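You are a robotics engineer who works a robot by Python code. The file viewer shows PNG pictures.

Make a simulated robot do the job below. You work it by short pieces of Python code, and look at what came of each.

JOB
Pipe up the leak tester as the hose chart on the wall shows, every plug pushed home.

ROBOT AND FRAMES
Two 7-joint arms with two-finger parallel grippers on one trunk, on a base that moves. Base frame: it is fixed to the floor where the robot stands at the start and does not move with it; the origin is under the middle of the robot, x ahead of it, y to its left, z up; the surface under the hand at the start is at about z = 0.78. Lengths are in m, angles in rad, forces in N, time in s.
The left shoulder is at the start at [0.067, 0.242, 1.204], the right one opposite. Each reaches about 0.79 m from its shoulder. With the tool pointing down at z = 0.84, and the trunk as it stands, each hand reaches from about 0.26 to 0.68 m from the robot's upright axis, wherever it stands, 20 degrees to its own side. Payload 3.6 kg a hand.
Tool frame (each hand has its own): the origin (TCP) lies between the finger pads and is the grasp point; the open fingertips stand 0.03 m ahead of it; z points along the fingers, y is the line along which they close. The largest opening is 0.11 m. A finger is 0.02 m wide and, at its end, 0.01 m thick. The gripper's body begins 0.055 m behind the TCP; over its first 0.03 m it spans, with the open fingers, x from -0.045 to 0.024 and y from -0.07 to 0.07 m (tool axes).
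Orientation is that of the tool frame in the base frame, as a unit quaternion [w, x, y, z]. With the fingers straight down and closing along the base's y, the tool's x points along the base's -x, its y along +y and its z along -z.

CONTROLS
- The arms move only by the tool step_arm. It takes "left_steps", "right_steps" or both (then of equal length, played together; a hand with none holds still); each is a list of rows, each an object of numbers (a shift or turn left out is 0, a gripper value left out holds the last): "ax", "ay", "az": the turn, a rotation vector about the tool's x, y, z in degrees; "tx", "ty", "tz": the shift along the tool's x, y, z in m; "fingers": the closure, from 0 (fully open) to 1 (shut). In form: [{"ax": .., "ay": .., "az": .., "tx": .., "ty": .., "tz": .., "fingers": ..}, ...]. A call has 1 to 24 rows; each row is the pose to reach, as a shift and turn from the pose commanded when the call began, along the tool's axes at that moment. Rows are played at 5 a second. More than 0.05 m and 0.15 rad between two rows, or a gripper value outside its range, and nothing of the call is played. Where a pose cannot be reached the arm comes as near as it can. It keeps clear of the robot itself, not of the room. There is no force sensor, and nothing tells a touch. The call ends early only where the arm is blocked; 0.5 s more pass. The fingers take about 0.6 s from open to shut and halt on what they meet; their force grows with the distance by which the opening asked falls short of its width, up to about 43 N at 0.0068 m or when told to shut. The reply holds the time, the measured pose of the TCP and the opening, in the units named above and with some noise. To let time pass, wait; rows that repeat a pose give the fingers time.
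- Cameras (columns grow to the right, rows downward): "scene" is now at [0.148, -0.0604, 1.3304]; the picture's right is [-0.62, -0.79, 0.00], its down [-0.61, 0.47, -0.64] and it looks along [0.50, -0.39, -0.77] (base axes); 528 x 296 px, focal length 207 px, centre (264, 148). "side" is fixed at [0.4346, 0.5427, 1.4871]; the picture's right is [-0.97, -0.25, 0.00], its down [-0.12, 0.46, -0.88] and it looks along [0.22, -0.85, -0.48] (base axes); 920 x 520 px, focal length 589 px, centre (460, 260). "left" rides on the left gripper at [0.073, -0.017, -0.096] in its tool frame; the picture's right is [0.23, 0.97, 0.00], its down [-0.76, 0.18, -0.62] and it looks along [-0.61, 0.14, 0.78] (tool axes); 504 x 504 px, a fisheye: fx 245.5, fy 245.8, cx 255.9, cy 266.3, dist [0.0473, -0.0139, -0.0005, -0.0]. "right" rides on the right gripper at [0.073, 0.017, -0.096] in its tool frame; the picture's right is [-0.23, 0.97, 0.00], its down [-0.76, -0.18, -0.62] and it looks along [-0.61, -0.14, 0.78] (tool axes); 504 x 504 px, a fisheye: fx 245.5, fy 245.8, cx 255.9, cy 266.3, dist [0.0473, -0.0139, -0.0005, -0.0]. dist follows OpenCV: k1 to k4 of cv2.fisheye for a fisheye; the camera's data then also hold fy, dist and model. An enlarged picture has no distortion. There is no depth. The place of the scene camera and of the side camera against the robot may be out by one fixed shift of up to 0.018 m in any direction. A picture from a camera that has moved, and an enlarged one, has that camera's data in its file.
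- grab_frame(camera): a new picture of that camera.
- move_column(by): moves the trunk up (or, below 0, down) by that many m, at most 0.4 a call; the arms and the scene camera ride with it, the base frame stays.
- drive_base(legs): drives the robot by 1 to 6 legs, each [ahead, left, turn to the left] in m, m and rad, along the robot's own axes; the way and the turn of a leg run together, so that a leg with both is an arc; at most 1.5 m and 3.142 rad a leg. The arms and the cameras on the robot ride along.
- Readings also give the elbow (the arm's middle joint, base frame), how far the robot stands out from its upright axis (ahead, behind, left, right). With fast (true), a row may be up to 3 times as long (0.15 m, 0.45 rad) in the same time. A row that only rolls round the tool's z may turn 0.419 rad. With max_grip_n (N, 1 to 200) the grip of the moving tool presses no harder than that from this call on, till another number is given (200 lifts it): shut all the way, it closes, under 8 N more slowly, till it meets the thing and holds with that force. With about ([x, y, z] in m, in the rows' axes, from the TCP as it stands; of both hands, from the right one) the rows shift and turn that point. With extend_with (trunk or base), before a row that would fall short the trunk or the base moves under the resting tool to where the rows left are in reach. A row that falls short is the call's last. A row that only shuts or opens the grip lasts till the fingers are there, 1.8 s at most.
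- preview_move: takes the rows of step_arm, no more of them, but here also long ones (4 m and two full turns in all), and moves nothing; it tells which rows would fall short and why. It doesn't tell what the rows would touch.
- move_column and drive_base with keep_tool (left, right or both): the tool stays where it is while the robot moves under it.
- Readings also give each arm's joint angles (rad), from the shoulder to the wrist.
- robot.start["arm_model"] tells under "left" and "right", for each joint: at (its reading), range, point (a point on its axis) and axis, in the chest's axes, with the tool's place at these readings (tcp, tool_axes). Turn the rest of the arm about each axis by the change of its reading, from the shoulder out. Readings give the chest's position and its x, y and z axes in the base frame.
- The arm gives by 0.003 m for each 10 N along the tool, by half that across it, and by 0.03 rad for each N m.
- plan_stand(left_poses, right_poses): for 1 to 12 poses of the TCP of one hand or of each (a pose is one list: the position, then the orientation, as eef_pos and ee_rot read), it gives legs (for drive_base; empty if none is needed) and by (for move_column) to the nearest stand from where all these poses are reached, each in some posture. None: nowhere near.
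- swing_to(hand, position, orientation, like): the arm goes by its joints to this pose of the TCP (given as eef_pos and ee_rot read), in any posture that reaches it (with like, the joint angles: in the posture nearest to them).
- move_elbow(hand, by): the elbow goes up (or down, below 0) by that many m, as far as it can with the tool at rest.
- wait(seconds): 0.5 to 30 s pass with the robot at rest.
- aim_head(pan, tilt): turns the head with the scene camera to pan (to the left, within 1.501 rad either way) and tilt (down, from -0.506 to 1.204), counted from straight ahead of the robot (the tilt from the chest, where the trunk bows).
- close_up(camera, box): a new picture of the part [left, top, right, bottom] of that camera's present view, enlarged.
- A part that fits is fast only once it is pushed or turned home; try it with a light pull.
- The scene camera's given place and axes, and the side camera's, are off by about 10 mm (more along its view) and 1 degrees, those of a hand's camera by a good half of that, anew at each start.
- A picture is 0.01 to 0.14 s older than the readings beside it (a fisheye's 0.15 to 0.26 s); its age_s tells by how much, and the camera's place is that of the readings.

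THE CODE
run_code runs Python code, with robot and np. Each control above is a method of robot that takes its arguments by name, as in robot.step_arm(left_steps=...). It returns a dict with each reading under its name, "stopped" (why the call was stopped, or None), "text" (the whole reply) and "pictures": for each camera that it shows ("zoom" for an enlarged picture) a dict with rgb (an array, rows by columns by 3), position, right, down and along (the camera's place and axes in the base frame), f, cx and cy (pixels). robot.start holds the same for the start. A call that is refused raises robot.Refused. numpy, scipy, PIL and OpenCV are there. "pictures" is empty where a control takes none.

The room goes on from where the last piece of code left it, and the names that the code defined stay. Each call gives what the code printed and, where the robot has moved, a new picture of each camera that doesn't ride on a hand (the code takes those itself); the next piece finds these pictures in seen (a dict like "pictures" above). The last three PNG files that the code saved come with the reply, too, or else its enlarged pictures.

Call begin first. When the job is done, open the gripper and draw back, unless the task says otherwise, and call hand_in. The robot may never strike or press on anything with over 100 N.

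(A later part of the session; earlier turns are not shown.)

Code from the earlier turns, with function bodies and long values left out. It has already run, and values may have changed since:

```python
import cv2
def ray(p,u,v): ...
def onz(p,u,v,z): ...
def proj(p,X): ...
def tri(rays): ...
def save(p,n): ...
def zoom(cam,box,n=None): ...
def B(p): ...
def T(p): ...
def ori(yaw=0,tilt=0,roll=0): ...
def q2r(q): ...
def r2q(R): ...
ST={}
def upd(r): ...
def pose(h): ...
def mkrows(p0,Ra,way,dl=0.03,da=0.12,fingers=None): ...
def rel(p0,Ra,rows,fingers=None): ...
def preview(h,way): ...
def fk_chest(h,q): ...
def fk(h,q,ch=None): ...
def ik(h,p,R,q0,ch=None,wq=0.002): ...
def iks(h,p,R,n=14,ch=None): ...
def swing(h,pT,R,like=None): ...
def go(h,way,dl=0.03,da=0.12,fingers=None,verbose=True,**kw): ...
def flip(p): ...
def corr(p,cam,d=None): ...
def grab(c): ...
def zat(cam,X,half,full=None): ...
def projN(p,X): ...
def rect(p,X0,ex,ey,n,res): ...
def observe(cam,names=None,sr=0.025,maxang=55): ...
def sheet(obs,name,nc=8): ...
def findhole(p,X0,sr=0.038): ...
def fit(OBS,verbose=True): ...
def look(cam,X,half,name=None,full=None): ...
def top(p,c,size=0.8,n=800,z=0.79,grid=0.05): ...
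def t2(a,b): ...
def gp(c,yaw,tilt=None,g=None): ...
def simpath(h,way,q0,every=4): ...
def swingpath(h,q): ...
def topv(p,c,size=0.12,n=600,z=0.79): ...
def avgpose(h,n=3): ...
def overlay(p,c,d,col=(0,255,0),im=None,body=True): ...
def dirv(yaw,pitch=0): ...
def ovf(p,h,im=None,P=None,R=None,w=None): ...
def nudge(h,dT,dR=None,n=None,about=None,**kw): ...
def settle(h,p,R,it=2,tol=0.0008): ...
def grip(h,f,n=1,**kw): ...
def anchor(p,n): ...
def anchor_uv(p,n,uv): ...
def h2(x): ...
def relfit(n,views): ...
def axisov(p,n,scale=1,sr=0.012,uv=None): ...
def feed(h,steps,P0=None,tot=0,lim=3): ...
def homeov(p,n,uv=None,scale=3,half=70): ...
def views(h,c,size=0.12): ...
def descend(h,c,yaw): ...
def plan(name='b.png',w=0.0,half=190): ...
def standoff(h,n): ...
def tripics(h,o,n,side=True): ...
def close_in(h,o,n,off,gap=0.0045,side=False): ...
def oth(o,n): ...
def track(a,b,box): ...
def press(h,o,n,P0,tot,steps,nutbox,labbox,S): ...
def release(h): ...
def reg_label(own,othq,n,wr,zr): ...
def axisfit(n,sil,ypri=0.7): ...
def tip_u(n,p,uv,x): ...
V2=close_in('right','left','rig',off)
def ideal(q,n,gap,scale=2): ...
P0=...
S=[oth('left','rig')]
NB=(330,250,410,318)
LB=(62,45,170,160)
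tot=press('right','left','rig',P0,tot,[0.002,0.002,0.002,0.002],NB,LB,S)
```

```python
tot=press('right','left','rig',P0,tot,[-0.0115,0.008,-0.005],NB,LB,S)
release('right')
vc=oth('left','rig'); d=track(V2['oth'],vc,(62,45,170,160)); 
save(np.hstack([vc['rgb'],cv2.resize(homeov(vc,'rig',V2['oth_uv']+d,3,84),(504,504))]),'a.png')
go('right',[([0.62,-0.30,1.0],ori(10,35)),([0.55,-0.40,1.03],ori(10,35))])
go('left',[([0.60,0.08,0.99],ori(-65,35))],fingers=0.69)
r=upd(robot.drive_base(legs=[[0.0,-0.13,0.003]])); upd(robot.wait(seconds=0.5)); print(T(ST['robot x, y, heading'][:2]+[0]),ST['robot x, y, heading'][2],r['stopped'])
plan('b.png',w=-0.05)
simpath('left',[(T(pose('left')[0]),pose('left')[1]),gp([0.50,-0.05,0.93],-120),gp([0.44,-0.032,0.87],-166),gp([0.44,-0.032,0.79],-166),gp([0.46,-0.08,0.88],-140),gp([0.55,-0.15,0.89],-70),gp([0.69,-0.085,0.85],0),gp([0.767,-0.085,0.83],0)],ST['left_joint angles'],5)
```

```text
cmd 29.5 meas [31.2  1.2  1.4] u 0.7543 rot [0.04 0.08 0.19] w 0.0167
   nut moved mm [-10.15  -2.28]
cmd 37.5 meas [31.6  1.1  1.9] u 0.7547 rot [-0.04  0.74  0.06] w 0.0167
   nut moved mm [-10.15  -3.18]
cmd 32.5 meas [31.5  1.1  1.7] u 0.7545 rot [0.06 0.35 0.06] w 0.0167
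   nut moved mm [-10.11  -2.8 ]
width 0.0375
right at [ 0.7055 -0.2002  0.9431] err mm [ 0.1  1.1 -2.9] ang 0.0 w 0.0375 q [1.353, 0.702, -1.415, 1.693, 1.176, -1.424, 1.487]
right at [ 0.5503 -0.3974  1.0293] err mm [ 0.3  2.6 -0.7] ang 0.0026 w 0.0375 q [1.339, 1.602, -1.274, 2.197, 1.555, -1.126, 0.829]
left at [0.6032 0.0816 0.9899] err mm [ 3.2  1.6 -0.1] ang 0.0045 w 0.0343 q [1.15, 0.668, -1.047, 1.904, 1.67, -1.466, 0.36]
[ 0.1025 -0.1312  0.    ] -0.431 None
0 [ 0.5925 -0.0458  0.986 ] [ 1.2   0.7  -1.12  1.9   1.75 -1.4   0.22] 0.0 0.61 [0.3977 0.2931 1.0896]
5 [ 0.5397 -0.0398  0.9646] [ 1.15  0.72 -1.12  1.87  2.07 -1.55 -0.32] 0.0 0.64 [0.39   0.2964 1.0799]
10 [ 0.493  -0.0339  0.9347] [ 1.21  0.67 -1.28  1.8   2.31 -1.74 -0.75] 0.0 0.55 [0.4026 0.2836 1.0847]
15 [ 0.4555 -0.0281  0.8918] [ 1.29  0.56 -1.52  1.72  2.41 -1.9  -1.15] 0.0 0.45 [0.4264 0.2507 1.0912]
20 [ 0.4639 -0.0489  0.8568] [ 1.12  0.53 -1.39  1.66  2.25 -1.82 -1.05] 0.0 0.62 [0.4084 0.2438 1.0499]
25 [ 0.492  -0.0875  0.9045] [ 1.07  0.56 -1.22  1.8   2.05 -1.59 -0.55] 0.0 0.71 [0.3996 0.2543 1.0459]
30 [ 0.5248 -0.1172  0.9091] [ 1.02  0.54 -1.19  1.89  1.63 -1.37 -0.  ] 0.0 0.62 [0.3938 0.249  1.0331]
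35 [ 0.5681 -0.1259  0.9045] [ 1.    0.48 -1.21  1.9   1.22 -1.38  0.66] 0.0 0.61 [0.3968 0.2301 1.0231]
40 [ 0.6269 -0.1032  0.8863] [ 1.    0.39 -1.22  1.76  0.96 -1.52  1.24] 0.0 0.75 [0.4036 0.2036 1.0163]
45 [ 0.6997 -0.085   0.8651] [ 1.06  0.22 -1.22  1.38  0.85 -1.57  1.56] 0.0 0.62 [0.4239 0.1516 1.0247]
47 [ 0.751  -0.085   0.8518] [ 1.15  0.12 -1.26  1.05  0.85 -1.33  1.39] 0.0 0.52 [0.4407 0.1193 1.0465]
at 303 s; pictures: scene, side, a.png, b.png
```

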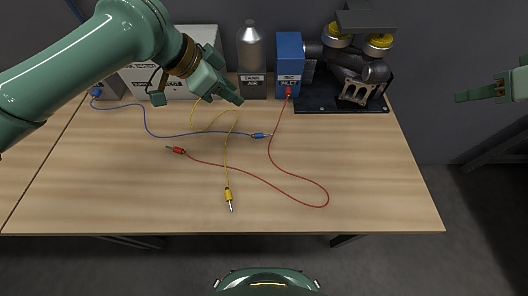

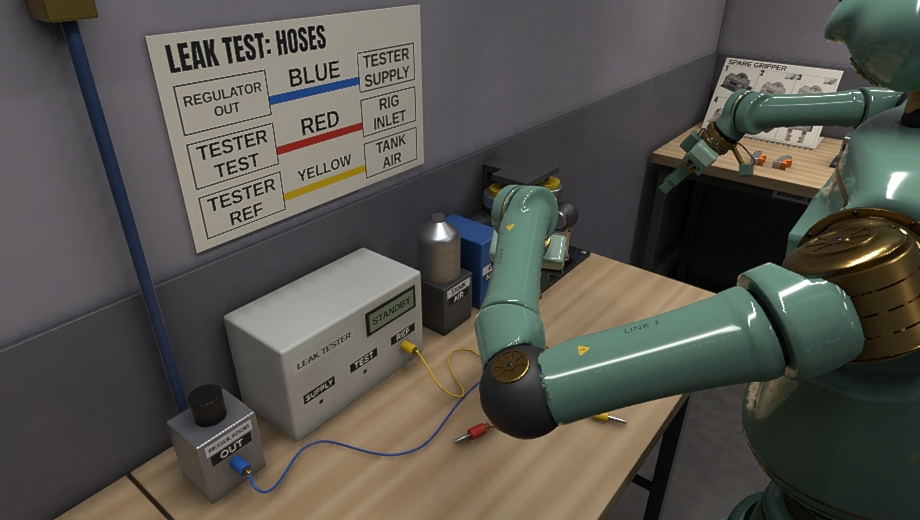

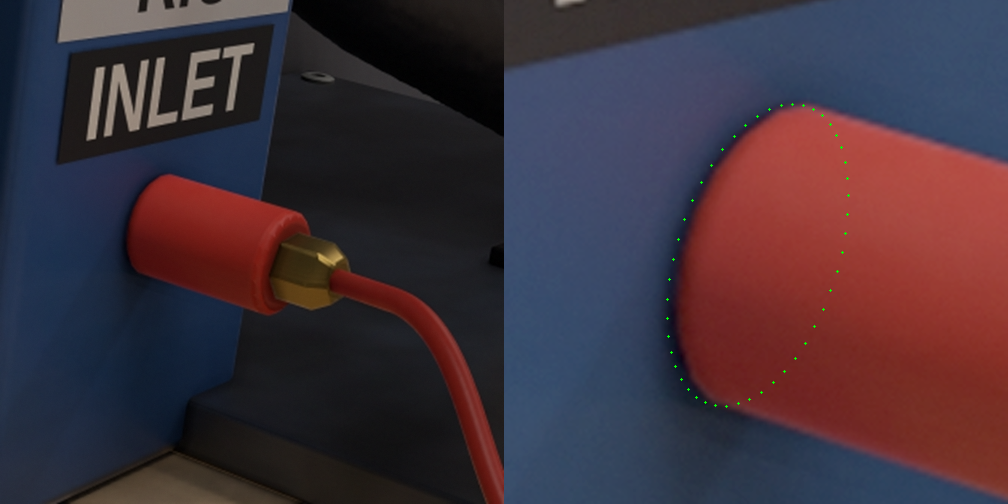

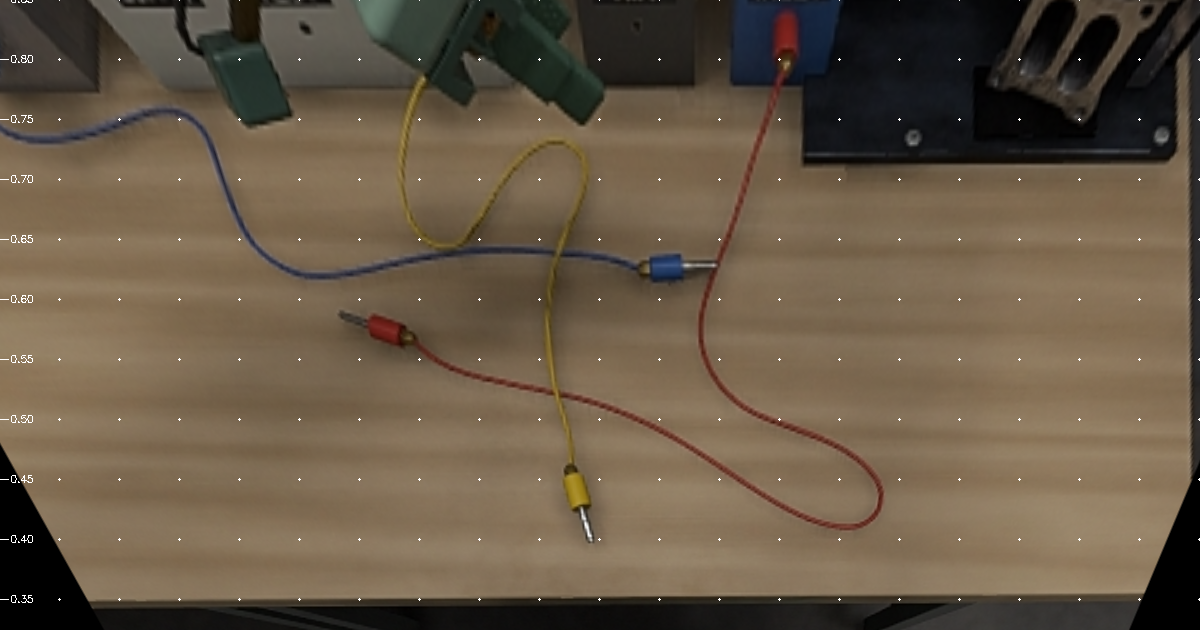

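```python
go('left',[gp([0.50,-0.05,0.93],-120),gp([0.44,-0.032,0.86],-166)]); upd(robot.wait(seconds=0.5))
z,zs,zd=views('left',[0.43,-0.03,0.789])
```

```text
left at [ 0.4541 -0.0276  0.8822] err mm [-1.4  0.5  0.4] ang 0.0037 w 0.0343 q [1.084, 0.524, -1.274, 1.702, 2.391, -2.149, -1.007]
at 307 s; pictures: scene, side, a.png
```

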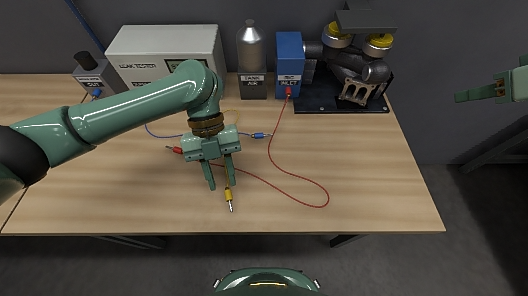

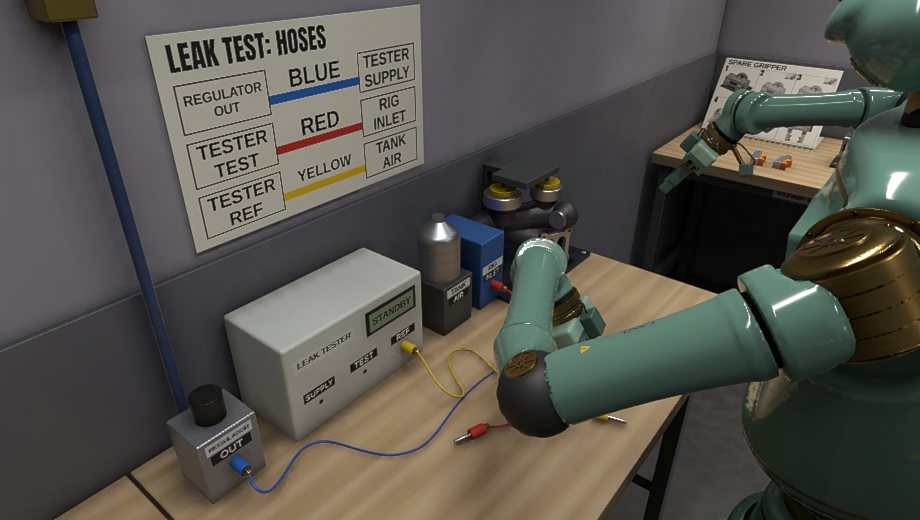

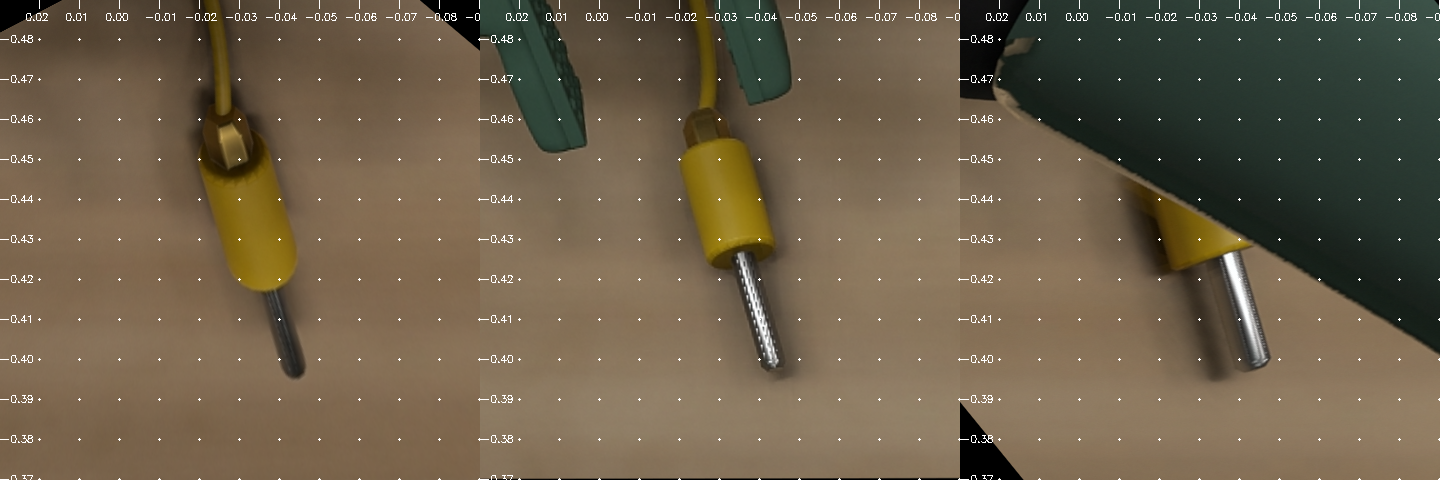

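```python
descend('left',[0.4395,-0.032],-165.0)
```

```text
left at [ 0.4554 -0.0279  0.8344] err mm [ 0.4 -0.1  0.6] ang 0.0088 w 0.0343 q [0.963, 0.48, -1.227, 1.606, 2.251, -2.135, -1.096]
settled left [ 0.4538 -0.0289  0.8333] err mm [-1.1 -1.1 -0.5] ang 0.0027
settled left [ 0.4545 -0.0282  0.8124] err mm [-0.5 -0.3  0.9] ang 0.0017
at 316 s; pictures: scene, side, a.png
```

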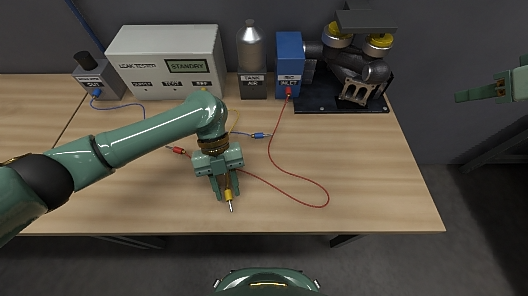

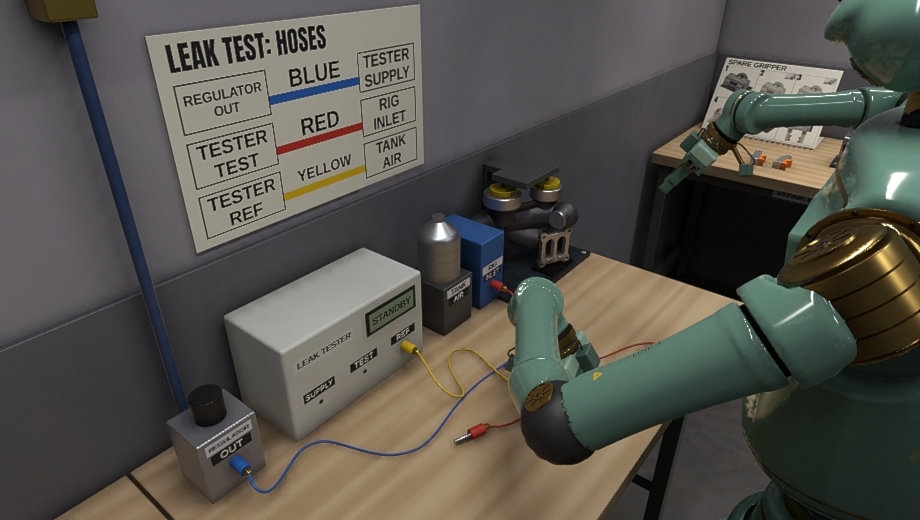

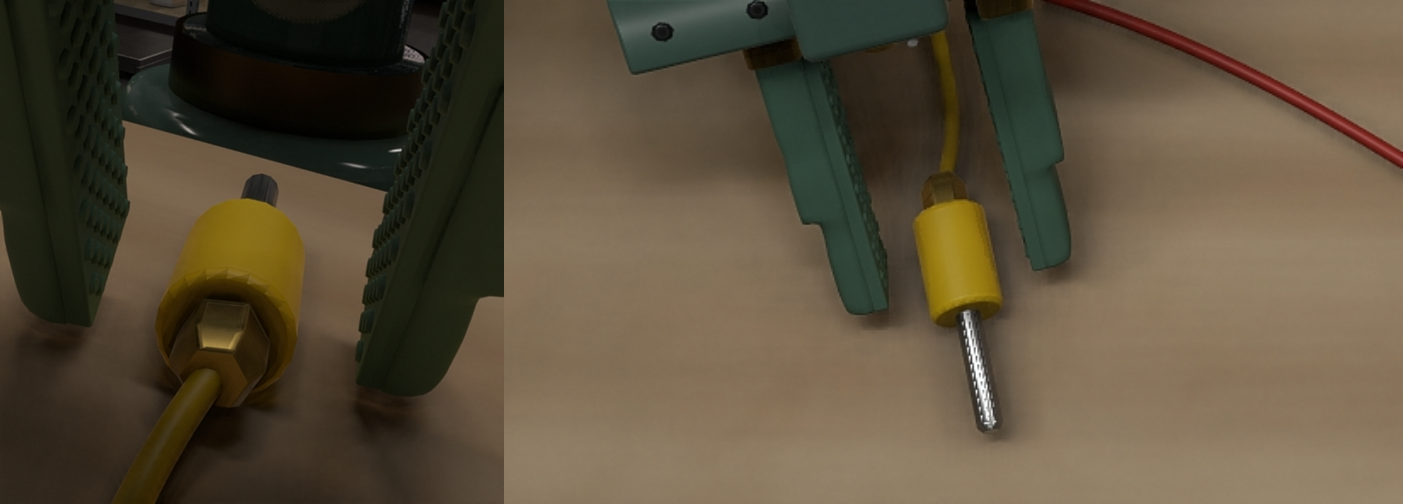

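```python
grip('left',1.0); upd(robot.wait(seconds=0.5))
go('left',[gp([0.442,-0.032,0.84],-165)],dl=0.015)
go('left',[gp([0.50,-0.08,0.94],-120),gp([0.60,-0.12,1.02],-55),gp([0.68,-0.09,1.05],-5)],dl=0.02,da=0.1)
plan('a.png',w=-0.05)
go('left',[gp([0.70,-0.04,0.96],-5),gp([0.70,-0.04,0.88],-5),gp([0.70,-0.085,0.84],0)],dl=0.015,da=0.1)
plan('b.png',w=-0.05)
```

```text
width 0.0161
left at [ 0.4565 -0.0278  0.8619] err mm [-0.9  0.   0.1] ang 0.0029 w 0.0165 q [1.026, 0.51, -1.248, 1.665, 2.325, -2.138, -1.033]
left at [ 0.6646 -0.087   1.0728] err mm [0.5 1.6 1. ] ang 0.0044 w 0.0165 q [1.559, 0.344, -1.311, 1.735, 1.524, -1.95, 1.834]
left at [ 0.6858 -0.0882  0.859 ] err mm [ 1.8 -3.2 -2.8] ang 0.0048 w 0.0165 q [1.161, 0.262, -1.407, 1.44, 0.916, -1.524, 1.696]
at 329 s; pictures: scene, side, a.png, b.png
```

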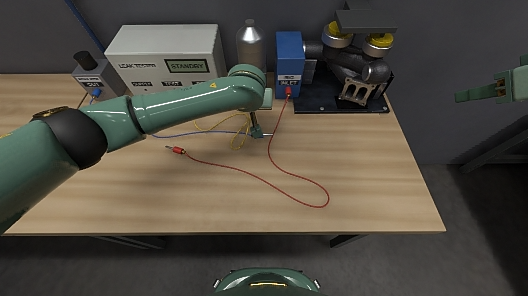

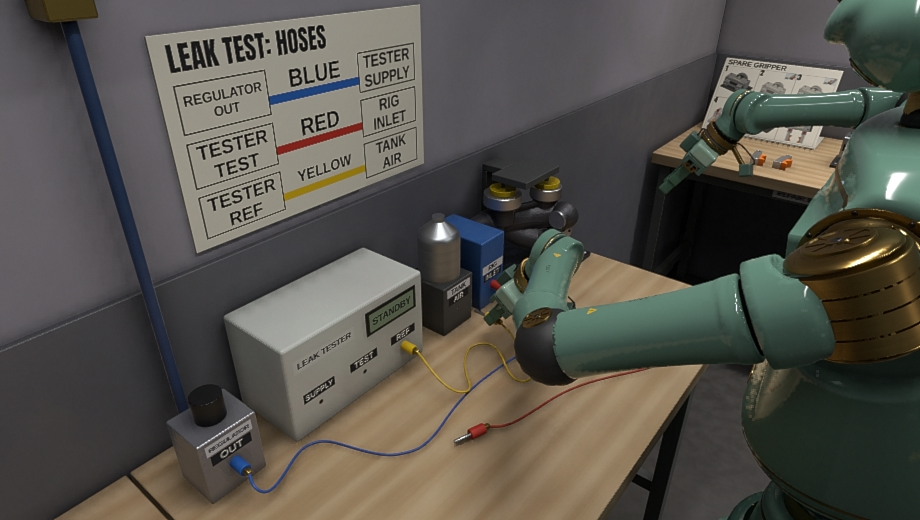

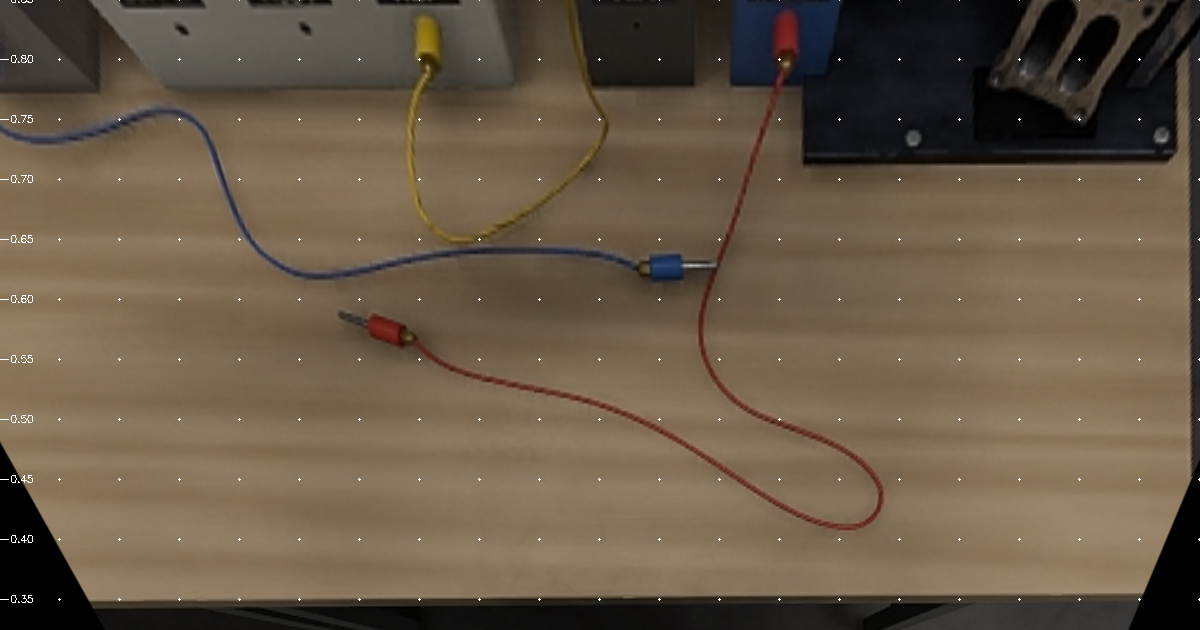

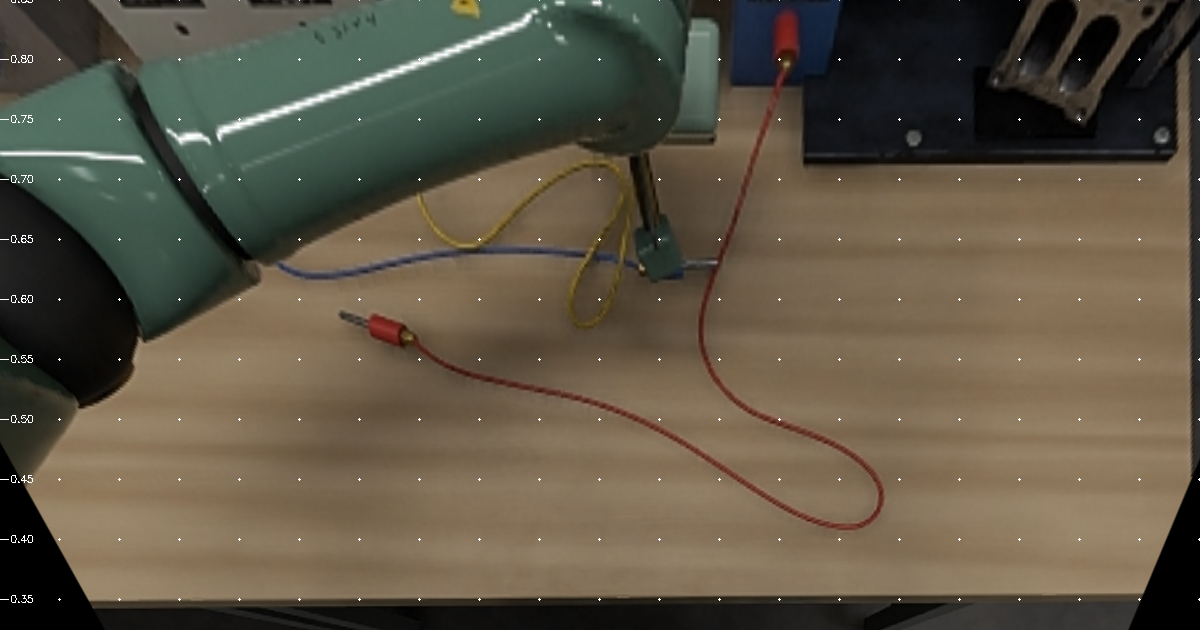

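```python
standoff('left','tank')
go('right',[([0.60,-0.36,0.97],ori(50,35)),([0.665,-0.26,0.89],ori(63,35))],fingers=0)
V=tripics('left','right','tank',side=False)
```

```text
left at [ 0.7097 -0.084   0.8539] err mm [0.7 1.5 1.7] ang 0.0008 w 0.0165 q [1.175, 0.229, -1.398, 1.318, 0.909, -1.443, 1.618]
settled left [ 0.7084 -0.0854  0.8523] err mm [-0.6  0.1  0.2] ang 0.0091
right at [ 0.6648 -0.2606  0.8897] err mm [-0.2 -0.6 -0.3] ang 0.0056 w 0.1096 q [1.216, 0.682, -1.351, 1.527, 1.688, -1.026, -0.091]
right hole [684.9 439.3] 0.97
at 336 s; pictures: scene, side, a.png, b.png
```

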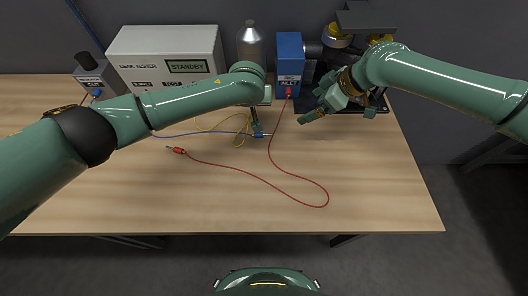

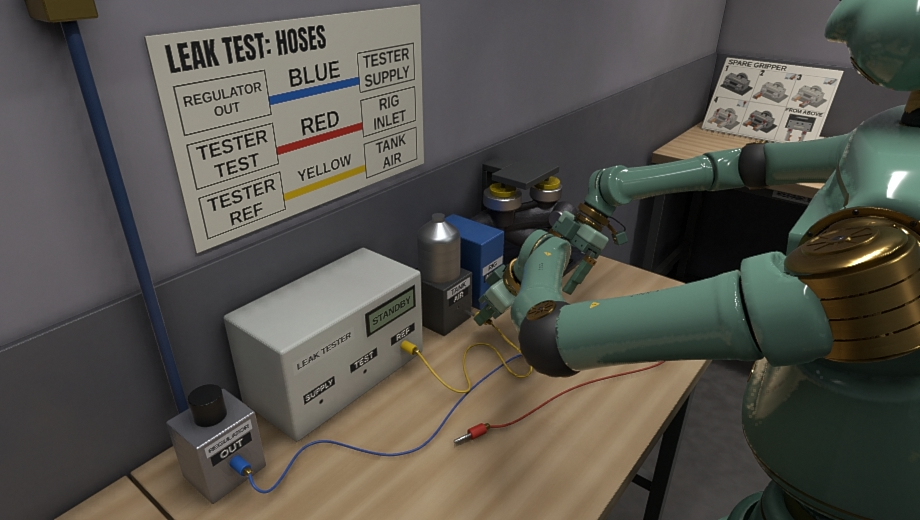

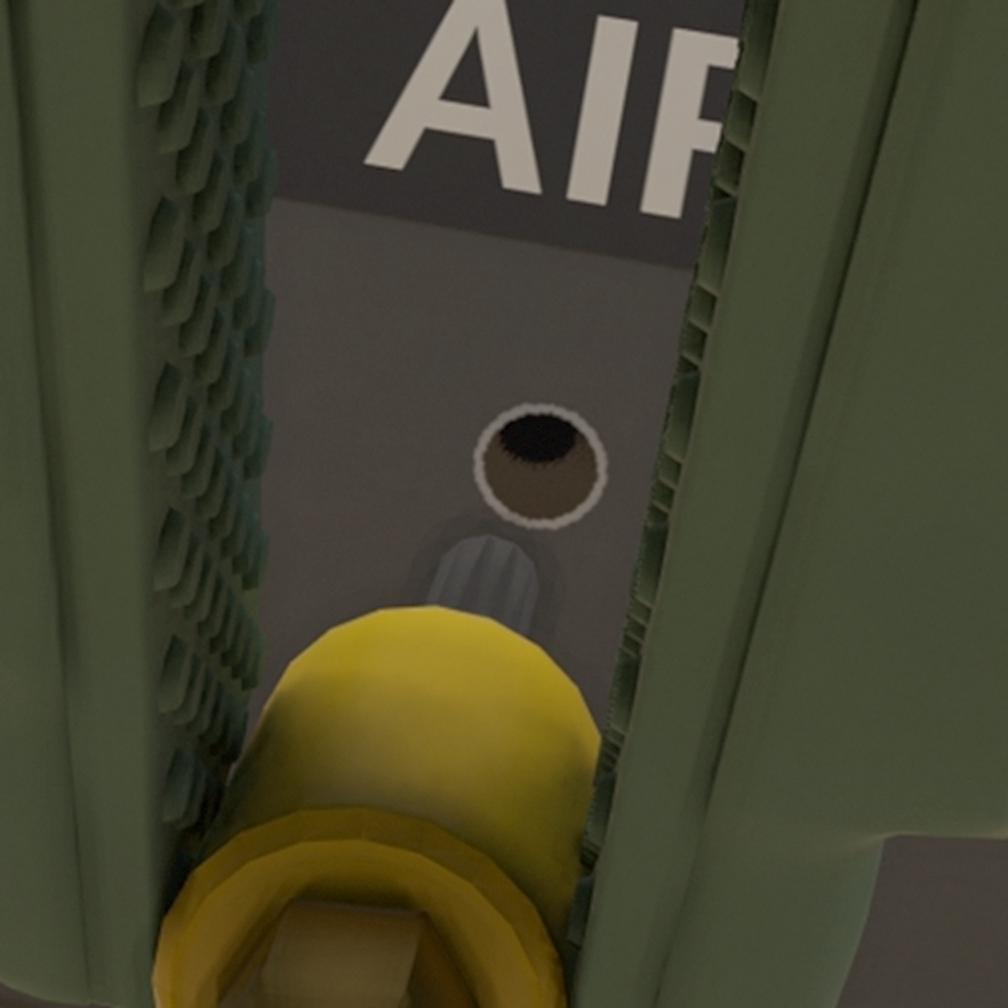

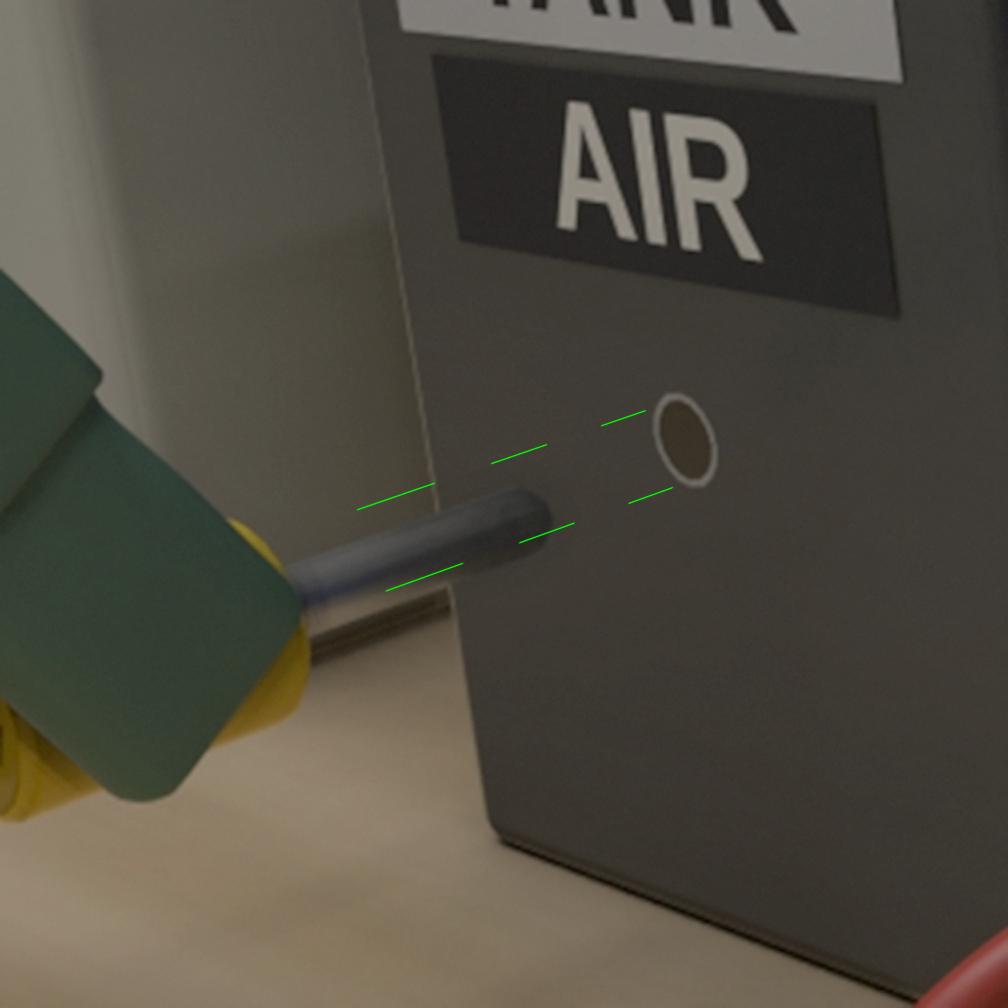

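```python
off=relfit('tank',[(V['own'],h2((541,466)),h2((487,586)),None),(V['oth'],V['oth_uv'],h2((522,521)),h2((305,603)))])
V2=close_in('left','right','tank',off)
save(ideal(anchor(V2['own'],'tank')[0],'tank',0.0045),'a.png')
```

```text
tip - hole mm [-17.66   1.16  -2.55] res [0.01 0.01]
 pitch if yaw is nominal 0.95 n [-0.018   0.3538  0.9351]
cmd [13.2 -1.2  2.6] meas [12.9 -0.6  1.1]
right hole [683.4 440.9] 0.75
at 340 s; pictures: scene, side, b.png, a.png
```

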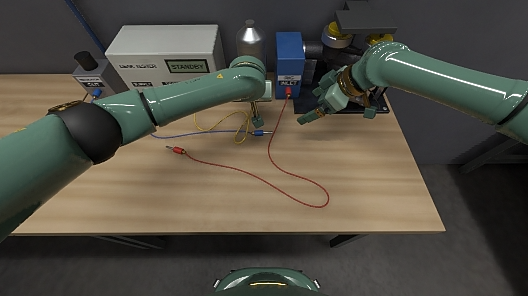

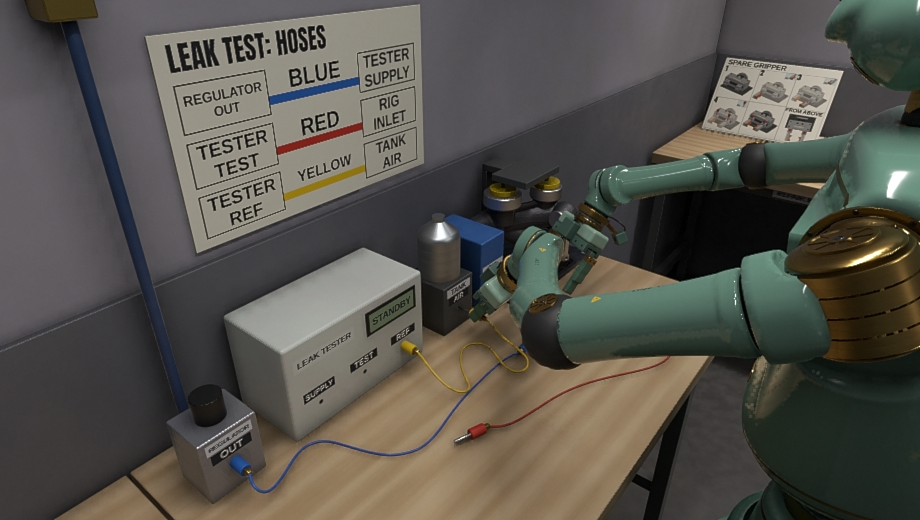

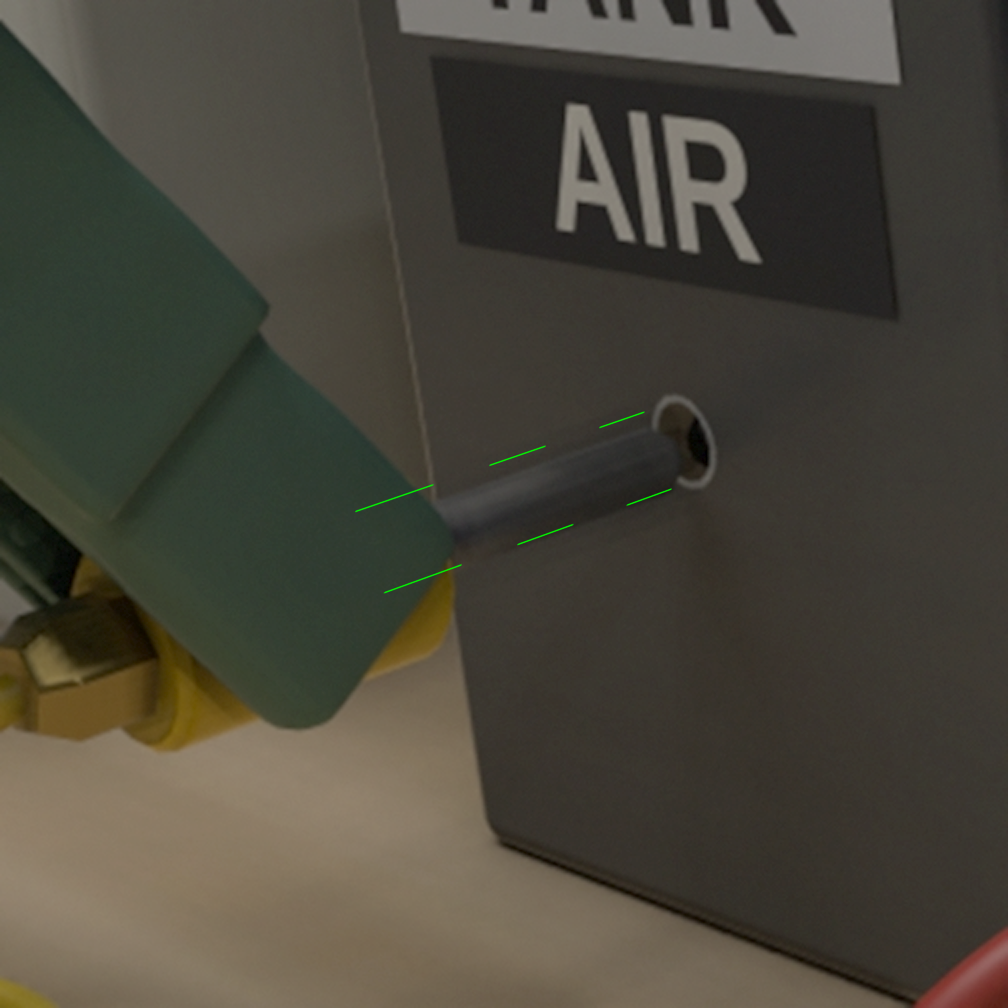

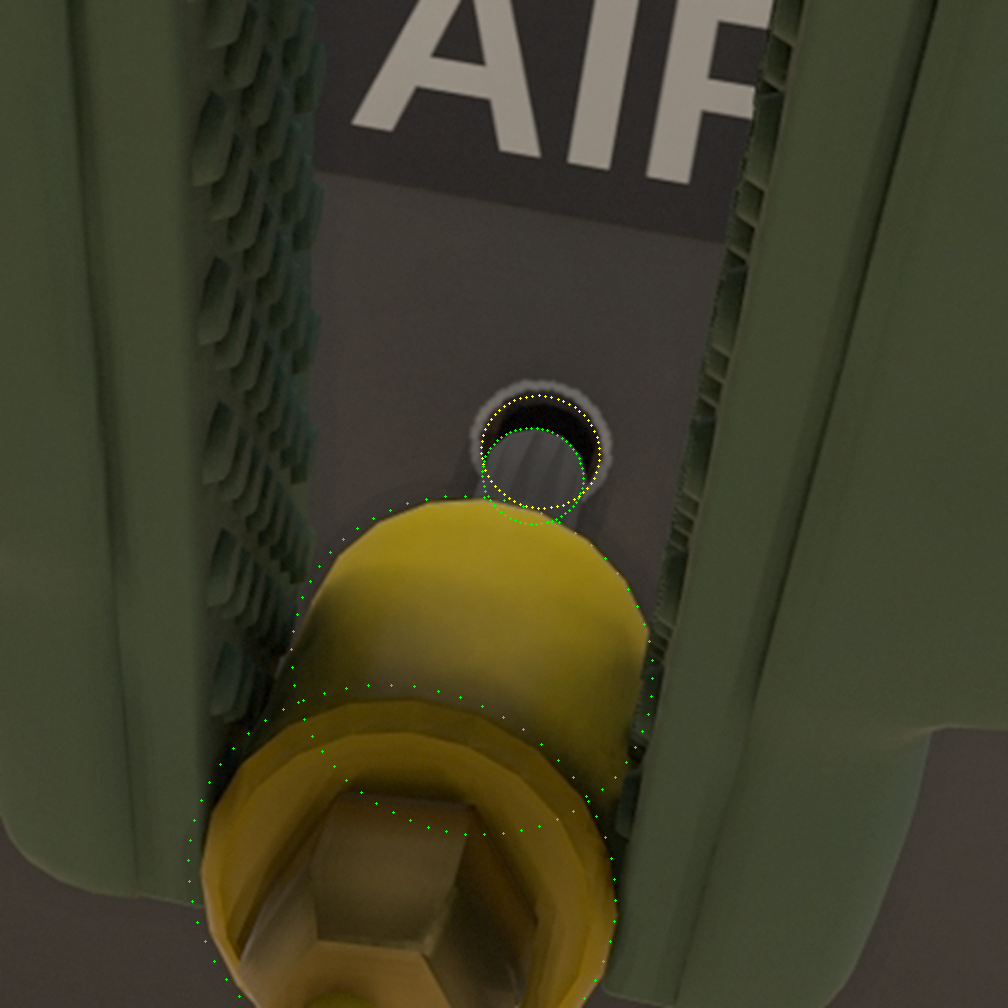

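```python
nudge('left',[0.001,0,0.0003])
P0,tot=feed('left',[0.006,0.007],lim=2.5)
if tot>0.0125: P0,tot=feed('left',[0.008,0.004,0.004,0.003],P0,tot,6.5)
S=[oth('right','tank')]; save(S[0],'a.png')
```

```text
cmd 6.0 meas [ 5.5 -0.2  1. ] u 0.7295 rot [-0.35  0.06 -0.43] w 0.0165
cmd 13.0 meas [12.   1.4  0.7] u 0.7360 rot [-0.2   0.25 -0.48] w 0.0165
cmd 21.0 meas [17.7  1.3  0.3] u 0.7417 rot [-0.36  0.16 -0.54] w 0.0165
cmd 25.0 meas [19.9  1.5  2.3] u 0.7439 rot [-0.43  0.43 -0.54] w 0.0165
cmd 29.0 meas [24.5  0.6  2. ] u 0.7485 rot [-0.45  0.34 -0.16] w 0.0165
cmd 32.0 meas [28.1  0.5  1.9] u 0.7521 rot [-0.4   0.2  -0.29] w 0.0165
at 353 s; pictures: scene, side, a.png
```

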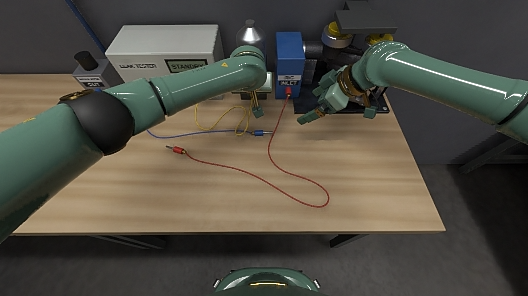

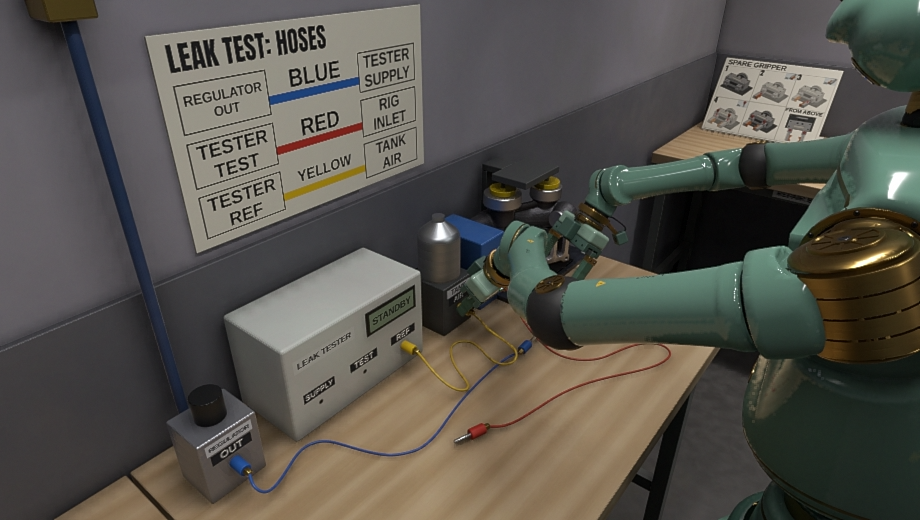

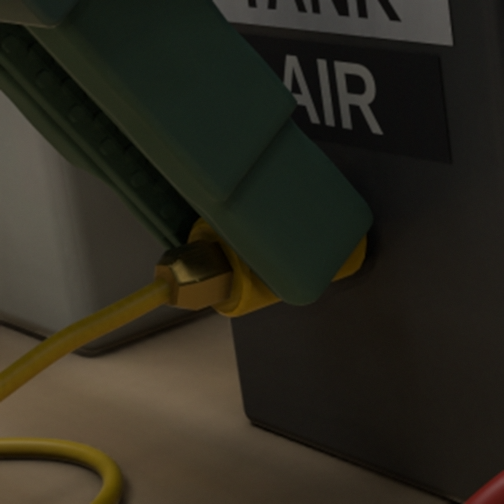

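```python
NB=(157,240,235,310); LB=(340,20,460,165)
tot=press('left','right','tank',P0,tot,[0.002,0.002,0.002,0.002],NB,LB,S)
save(S[-1],'a.png')
```

```text
cmd 34.0 meas [28.5  0.9  2.7] u 0.7525 rot [-0.39  0.45 -0.06] w 0.0165
   nut moved mm [ 0.81 -0.49]
cmd 36.0 meas [30.4  0.2  1.8] u 0.7543 rot [-0.48  0.61 -0.06] w 0.0165
   nut moved mm [ 1.71 -0.86]
cmd 38.0 meas [30.4  0.2  1.9] u 0.7543 rot [-0.28  0.68  0.14] w 0.0165
   nut moved mm [ 1.69 -1.02]
cmd 40.0 meas [30.5  0.1  2. ] u 0.7545 rot [-0.36  1.05  0.02] w 0.0165
   nut moved mm [ 1.74 -1.15]
at 358 s; pictures: scene, side, a.png
```

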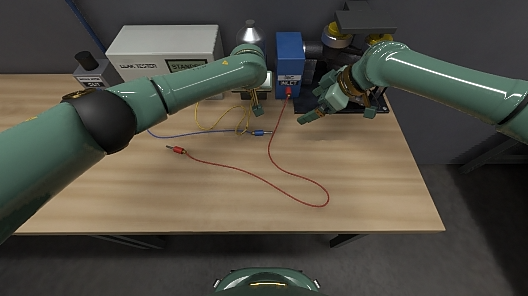

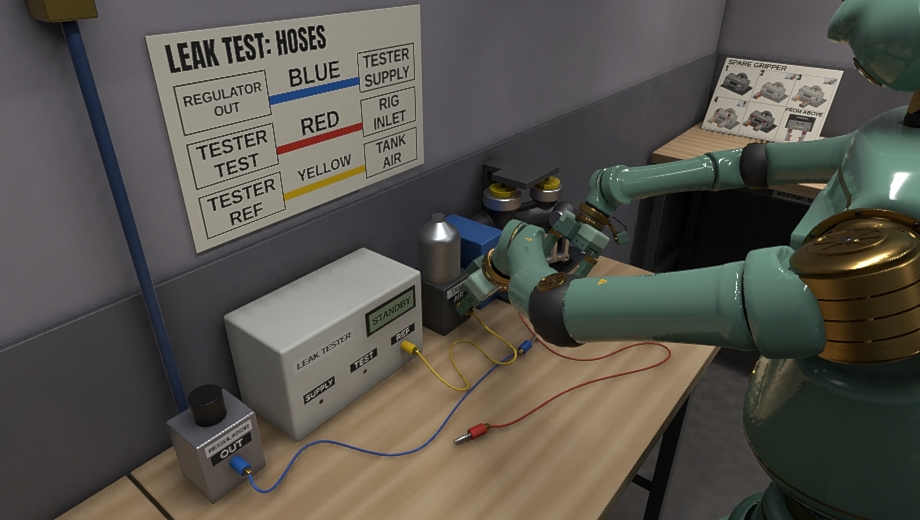

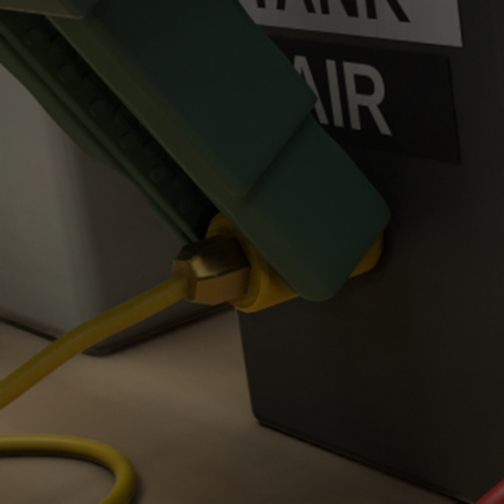

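```python
tot=press('left','right','tank',P0,tot,[-0.0115,0.008,-0.005],NB,LB,S)
release('left')
vc=oth('right','tank'); d=track(V2['oth'],vc,(270,20,460,165))
save(np.hstack([vc['rgb'],cv2.resize(homeov(vc,'tank',V2['oth_uv']+d,3,84),(504,504))]),'c.png')
go('right',[([0.60,-0.38,1.0],ori(40,35)),([0.55,-0.52,1.03],ori(10,35))])
go('left',[gp([0.65,-0.09,0.94],-40),gp([0.626,-0.106,0.87],-88)],fingers=0.71); upd(robot.wait(seconds=0.5))
z,zs,zd=views('left',[0.626,-0.09,0.789],0.16)
save(z,'b.png')
```

```text
cmd 28.5 meas [29.3  0.4  0.6] u 0.7532 rot [-0.46 -0.13 -0.07] w 0.0165
   nut moved mm [1.83 0.27]
cmd 36.5 meas [29.6  0.4  1.1] u 0.7536 rot [-0.59  0.64 -0.02] w 0.0165
   nut moved mm [ 1.79 -0.76]
cmd 31.5 meas [29.5  0.5  1. ] u 0.7534 rot [-0.44  0.24 -0.05] w 0.0165
   nut moved mm [ 1.75 -0.31]
width 0.0377
left at [ 0.7038 -0.0874  0.9442] err mm [-0.8 -1.3 -0.9] ang 0.0 w 0.0377 q [1.297, 0.26, -1.33, 1.484, 1.129, -1.709, 1.707]
right at [ 0.5511 -0.5181  1.0317] err mm [1.1 1.9 1.7] ang 0.0052 w 0.1096 q [1.306, 1.585, -1.234, 2.22, 1.536, -1.152, 0.88]
left at [ 0.6232 -0.0895  0.8918] err mm [-2.3  0.5  0. ] ang 0.0095 w 0.0324 q [1.176, 0.487, -1.276, 1.466, 1.85, -1.25, -0.386]
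at 375 s; pictures: scene, side, c.png, a.png, b.png
```

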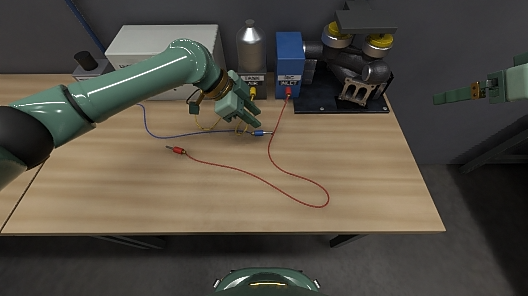

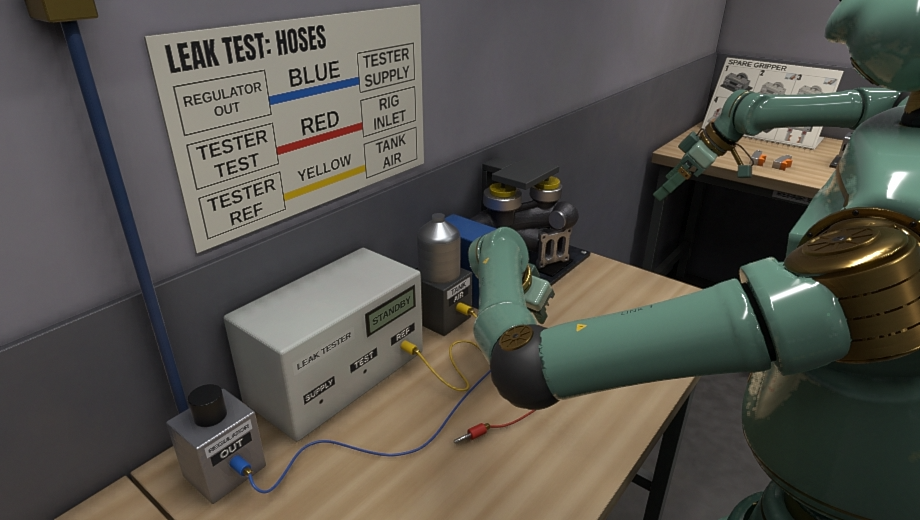

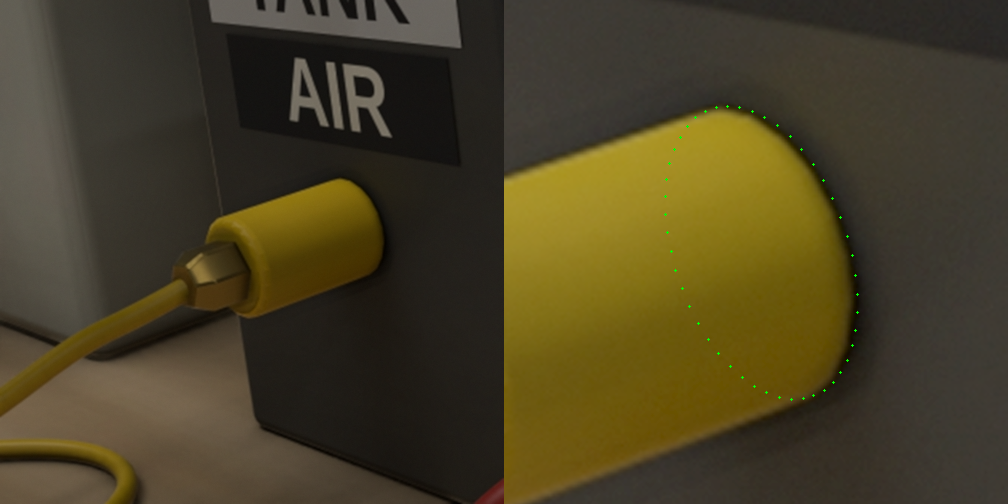

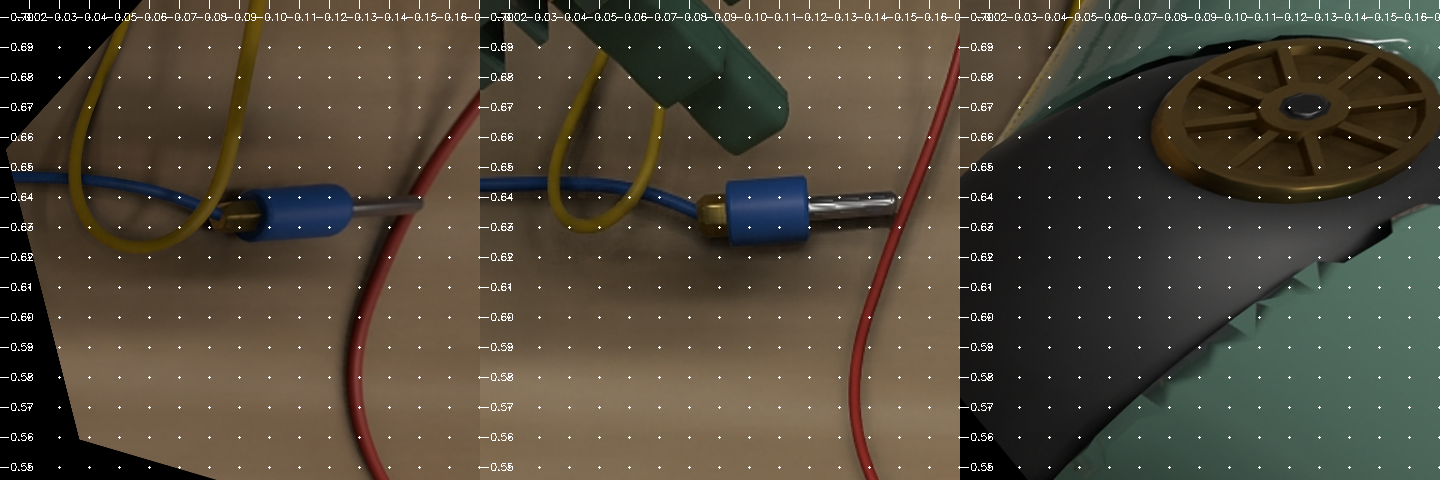

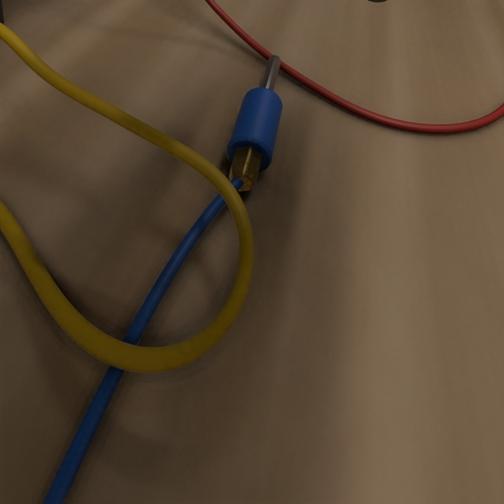

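```python
descend('left',[0.6355,-0.1055],-87.0)
```

```text
left at [ 0.6344 -0.0908  0.8333] err mm [-0.3 -1.3 -0.5] ang 0.0042 w 0.0324 q [1.093, 0.408, -1.267, 1.285, 1.801, -1.18, -0.531]
settled left [ 0.6352 -0.0897  0.834 ] err mm [ 0.6 -0.2  0.2] ang 0.0048
settled left [ 0.635  -0.0902  0.8125] err mm [ 0.3 -0.7  1. ] ang 0.0052
at 383 s; pictures: scene, side, a.png
```

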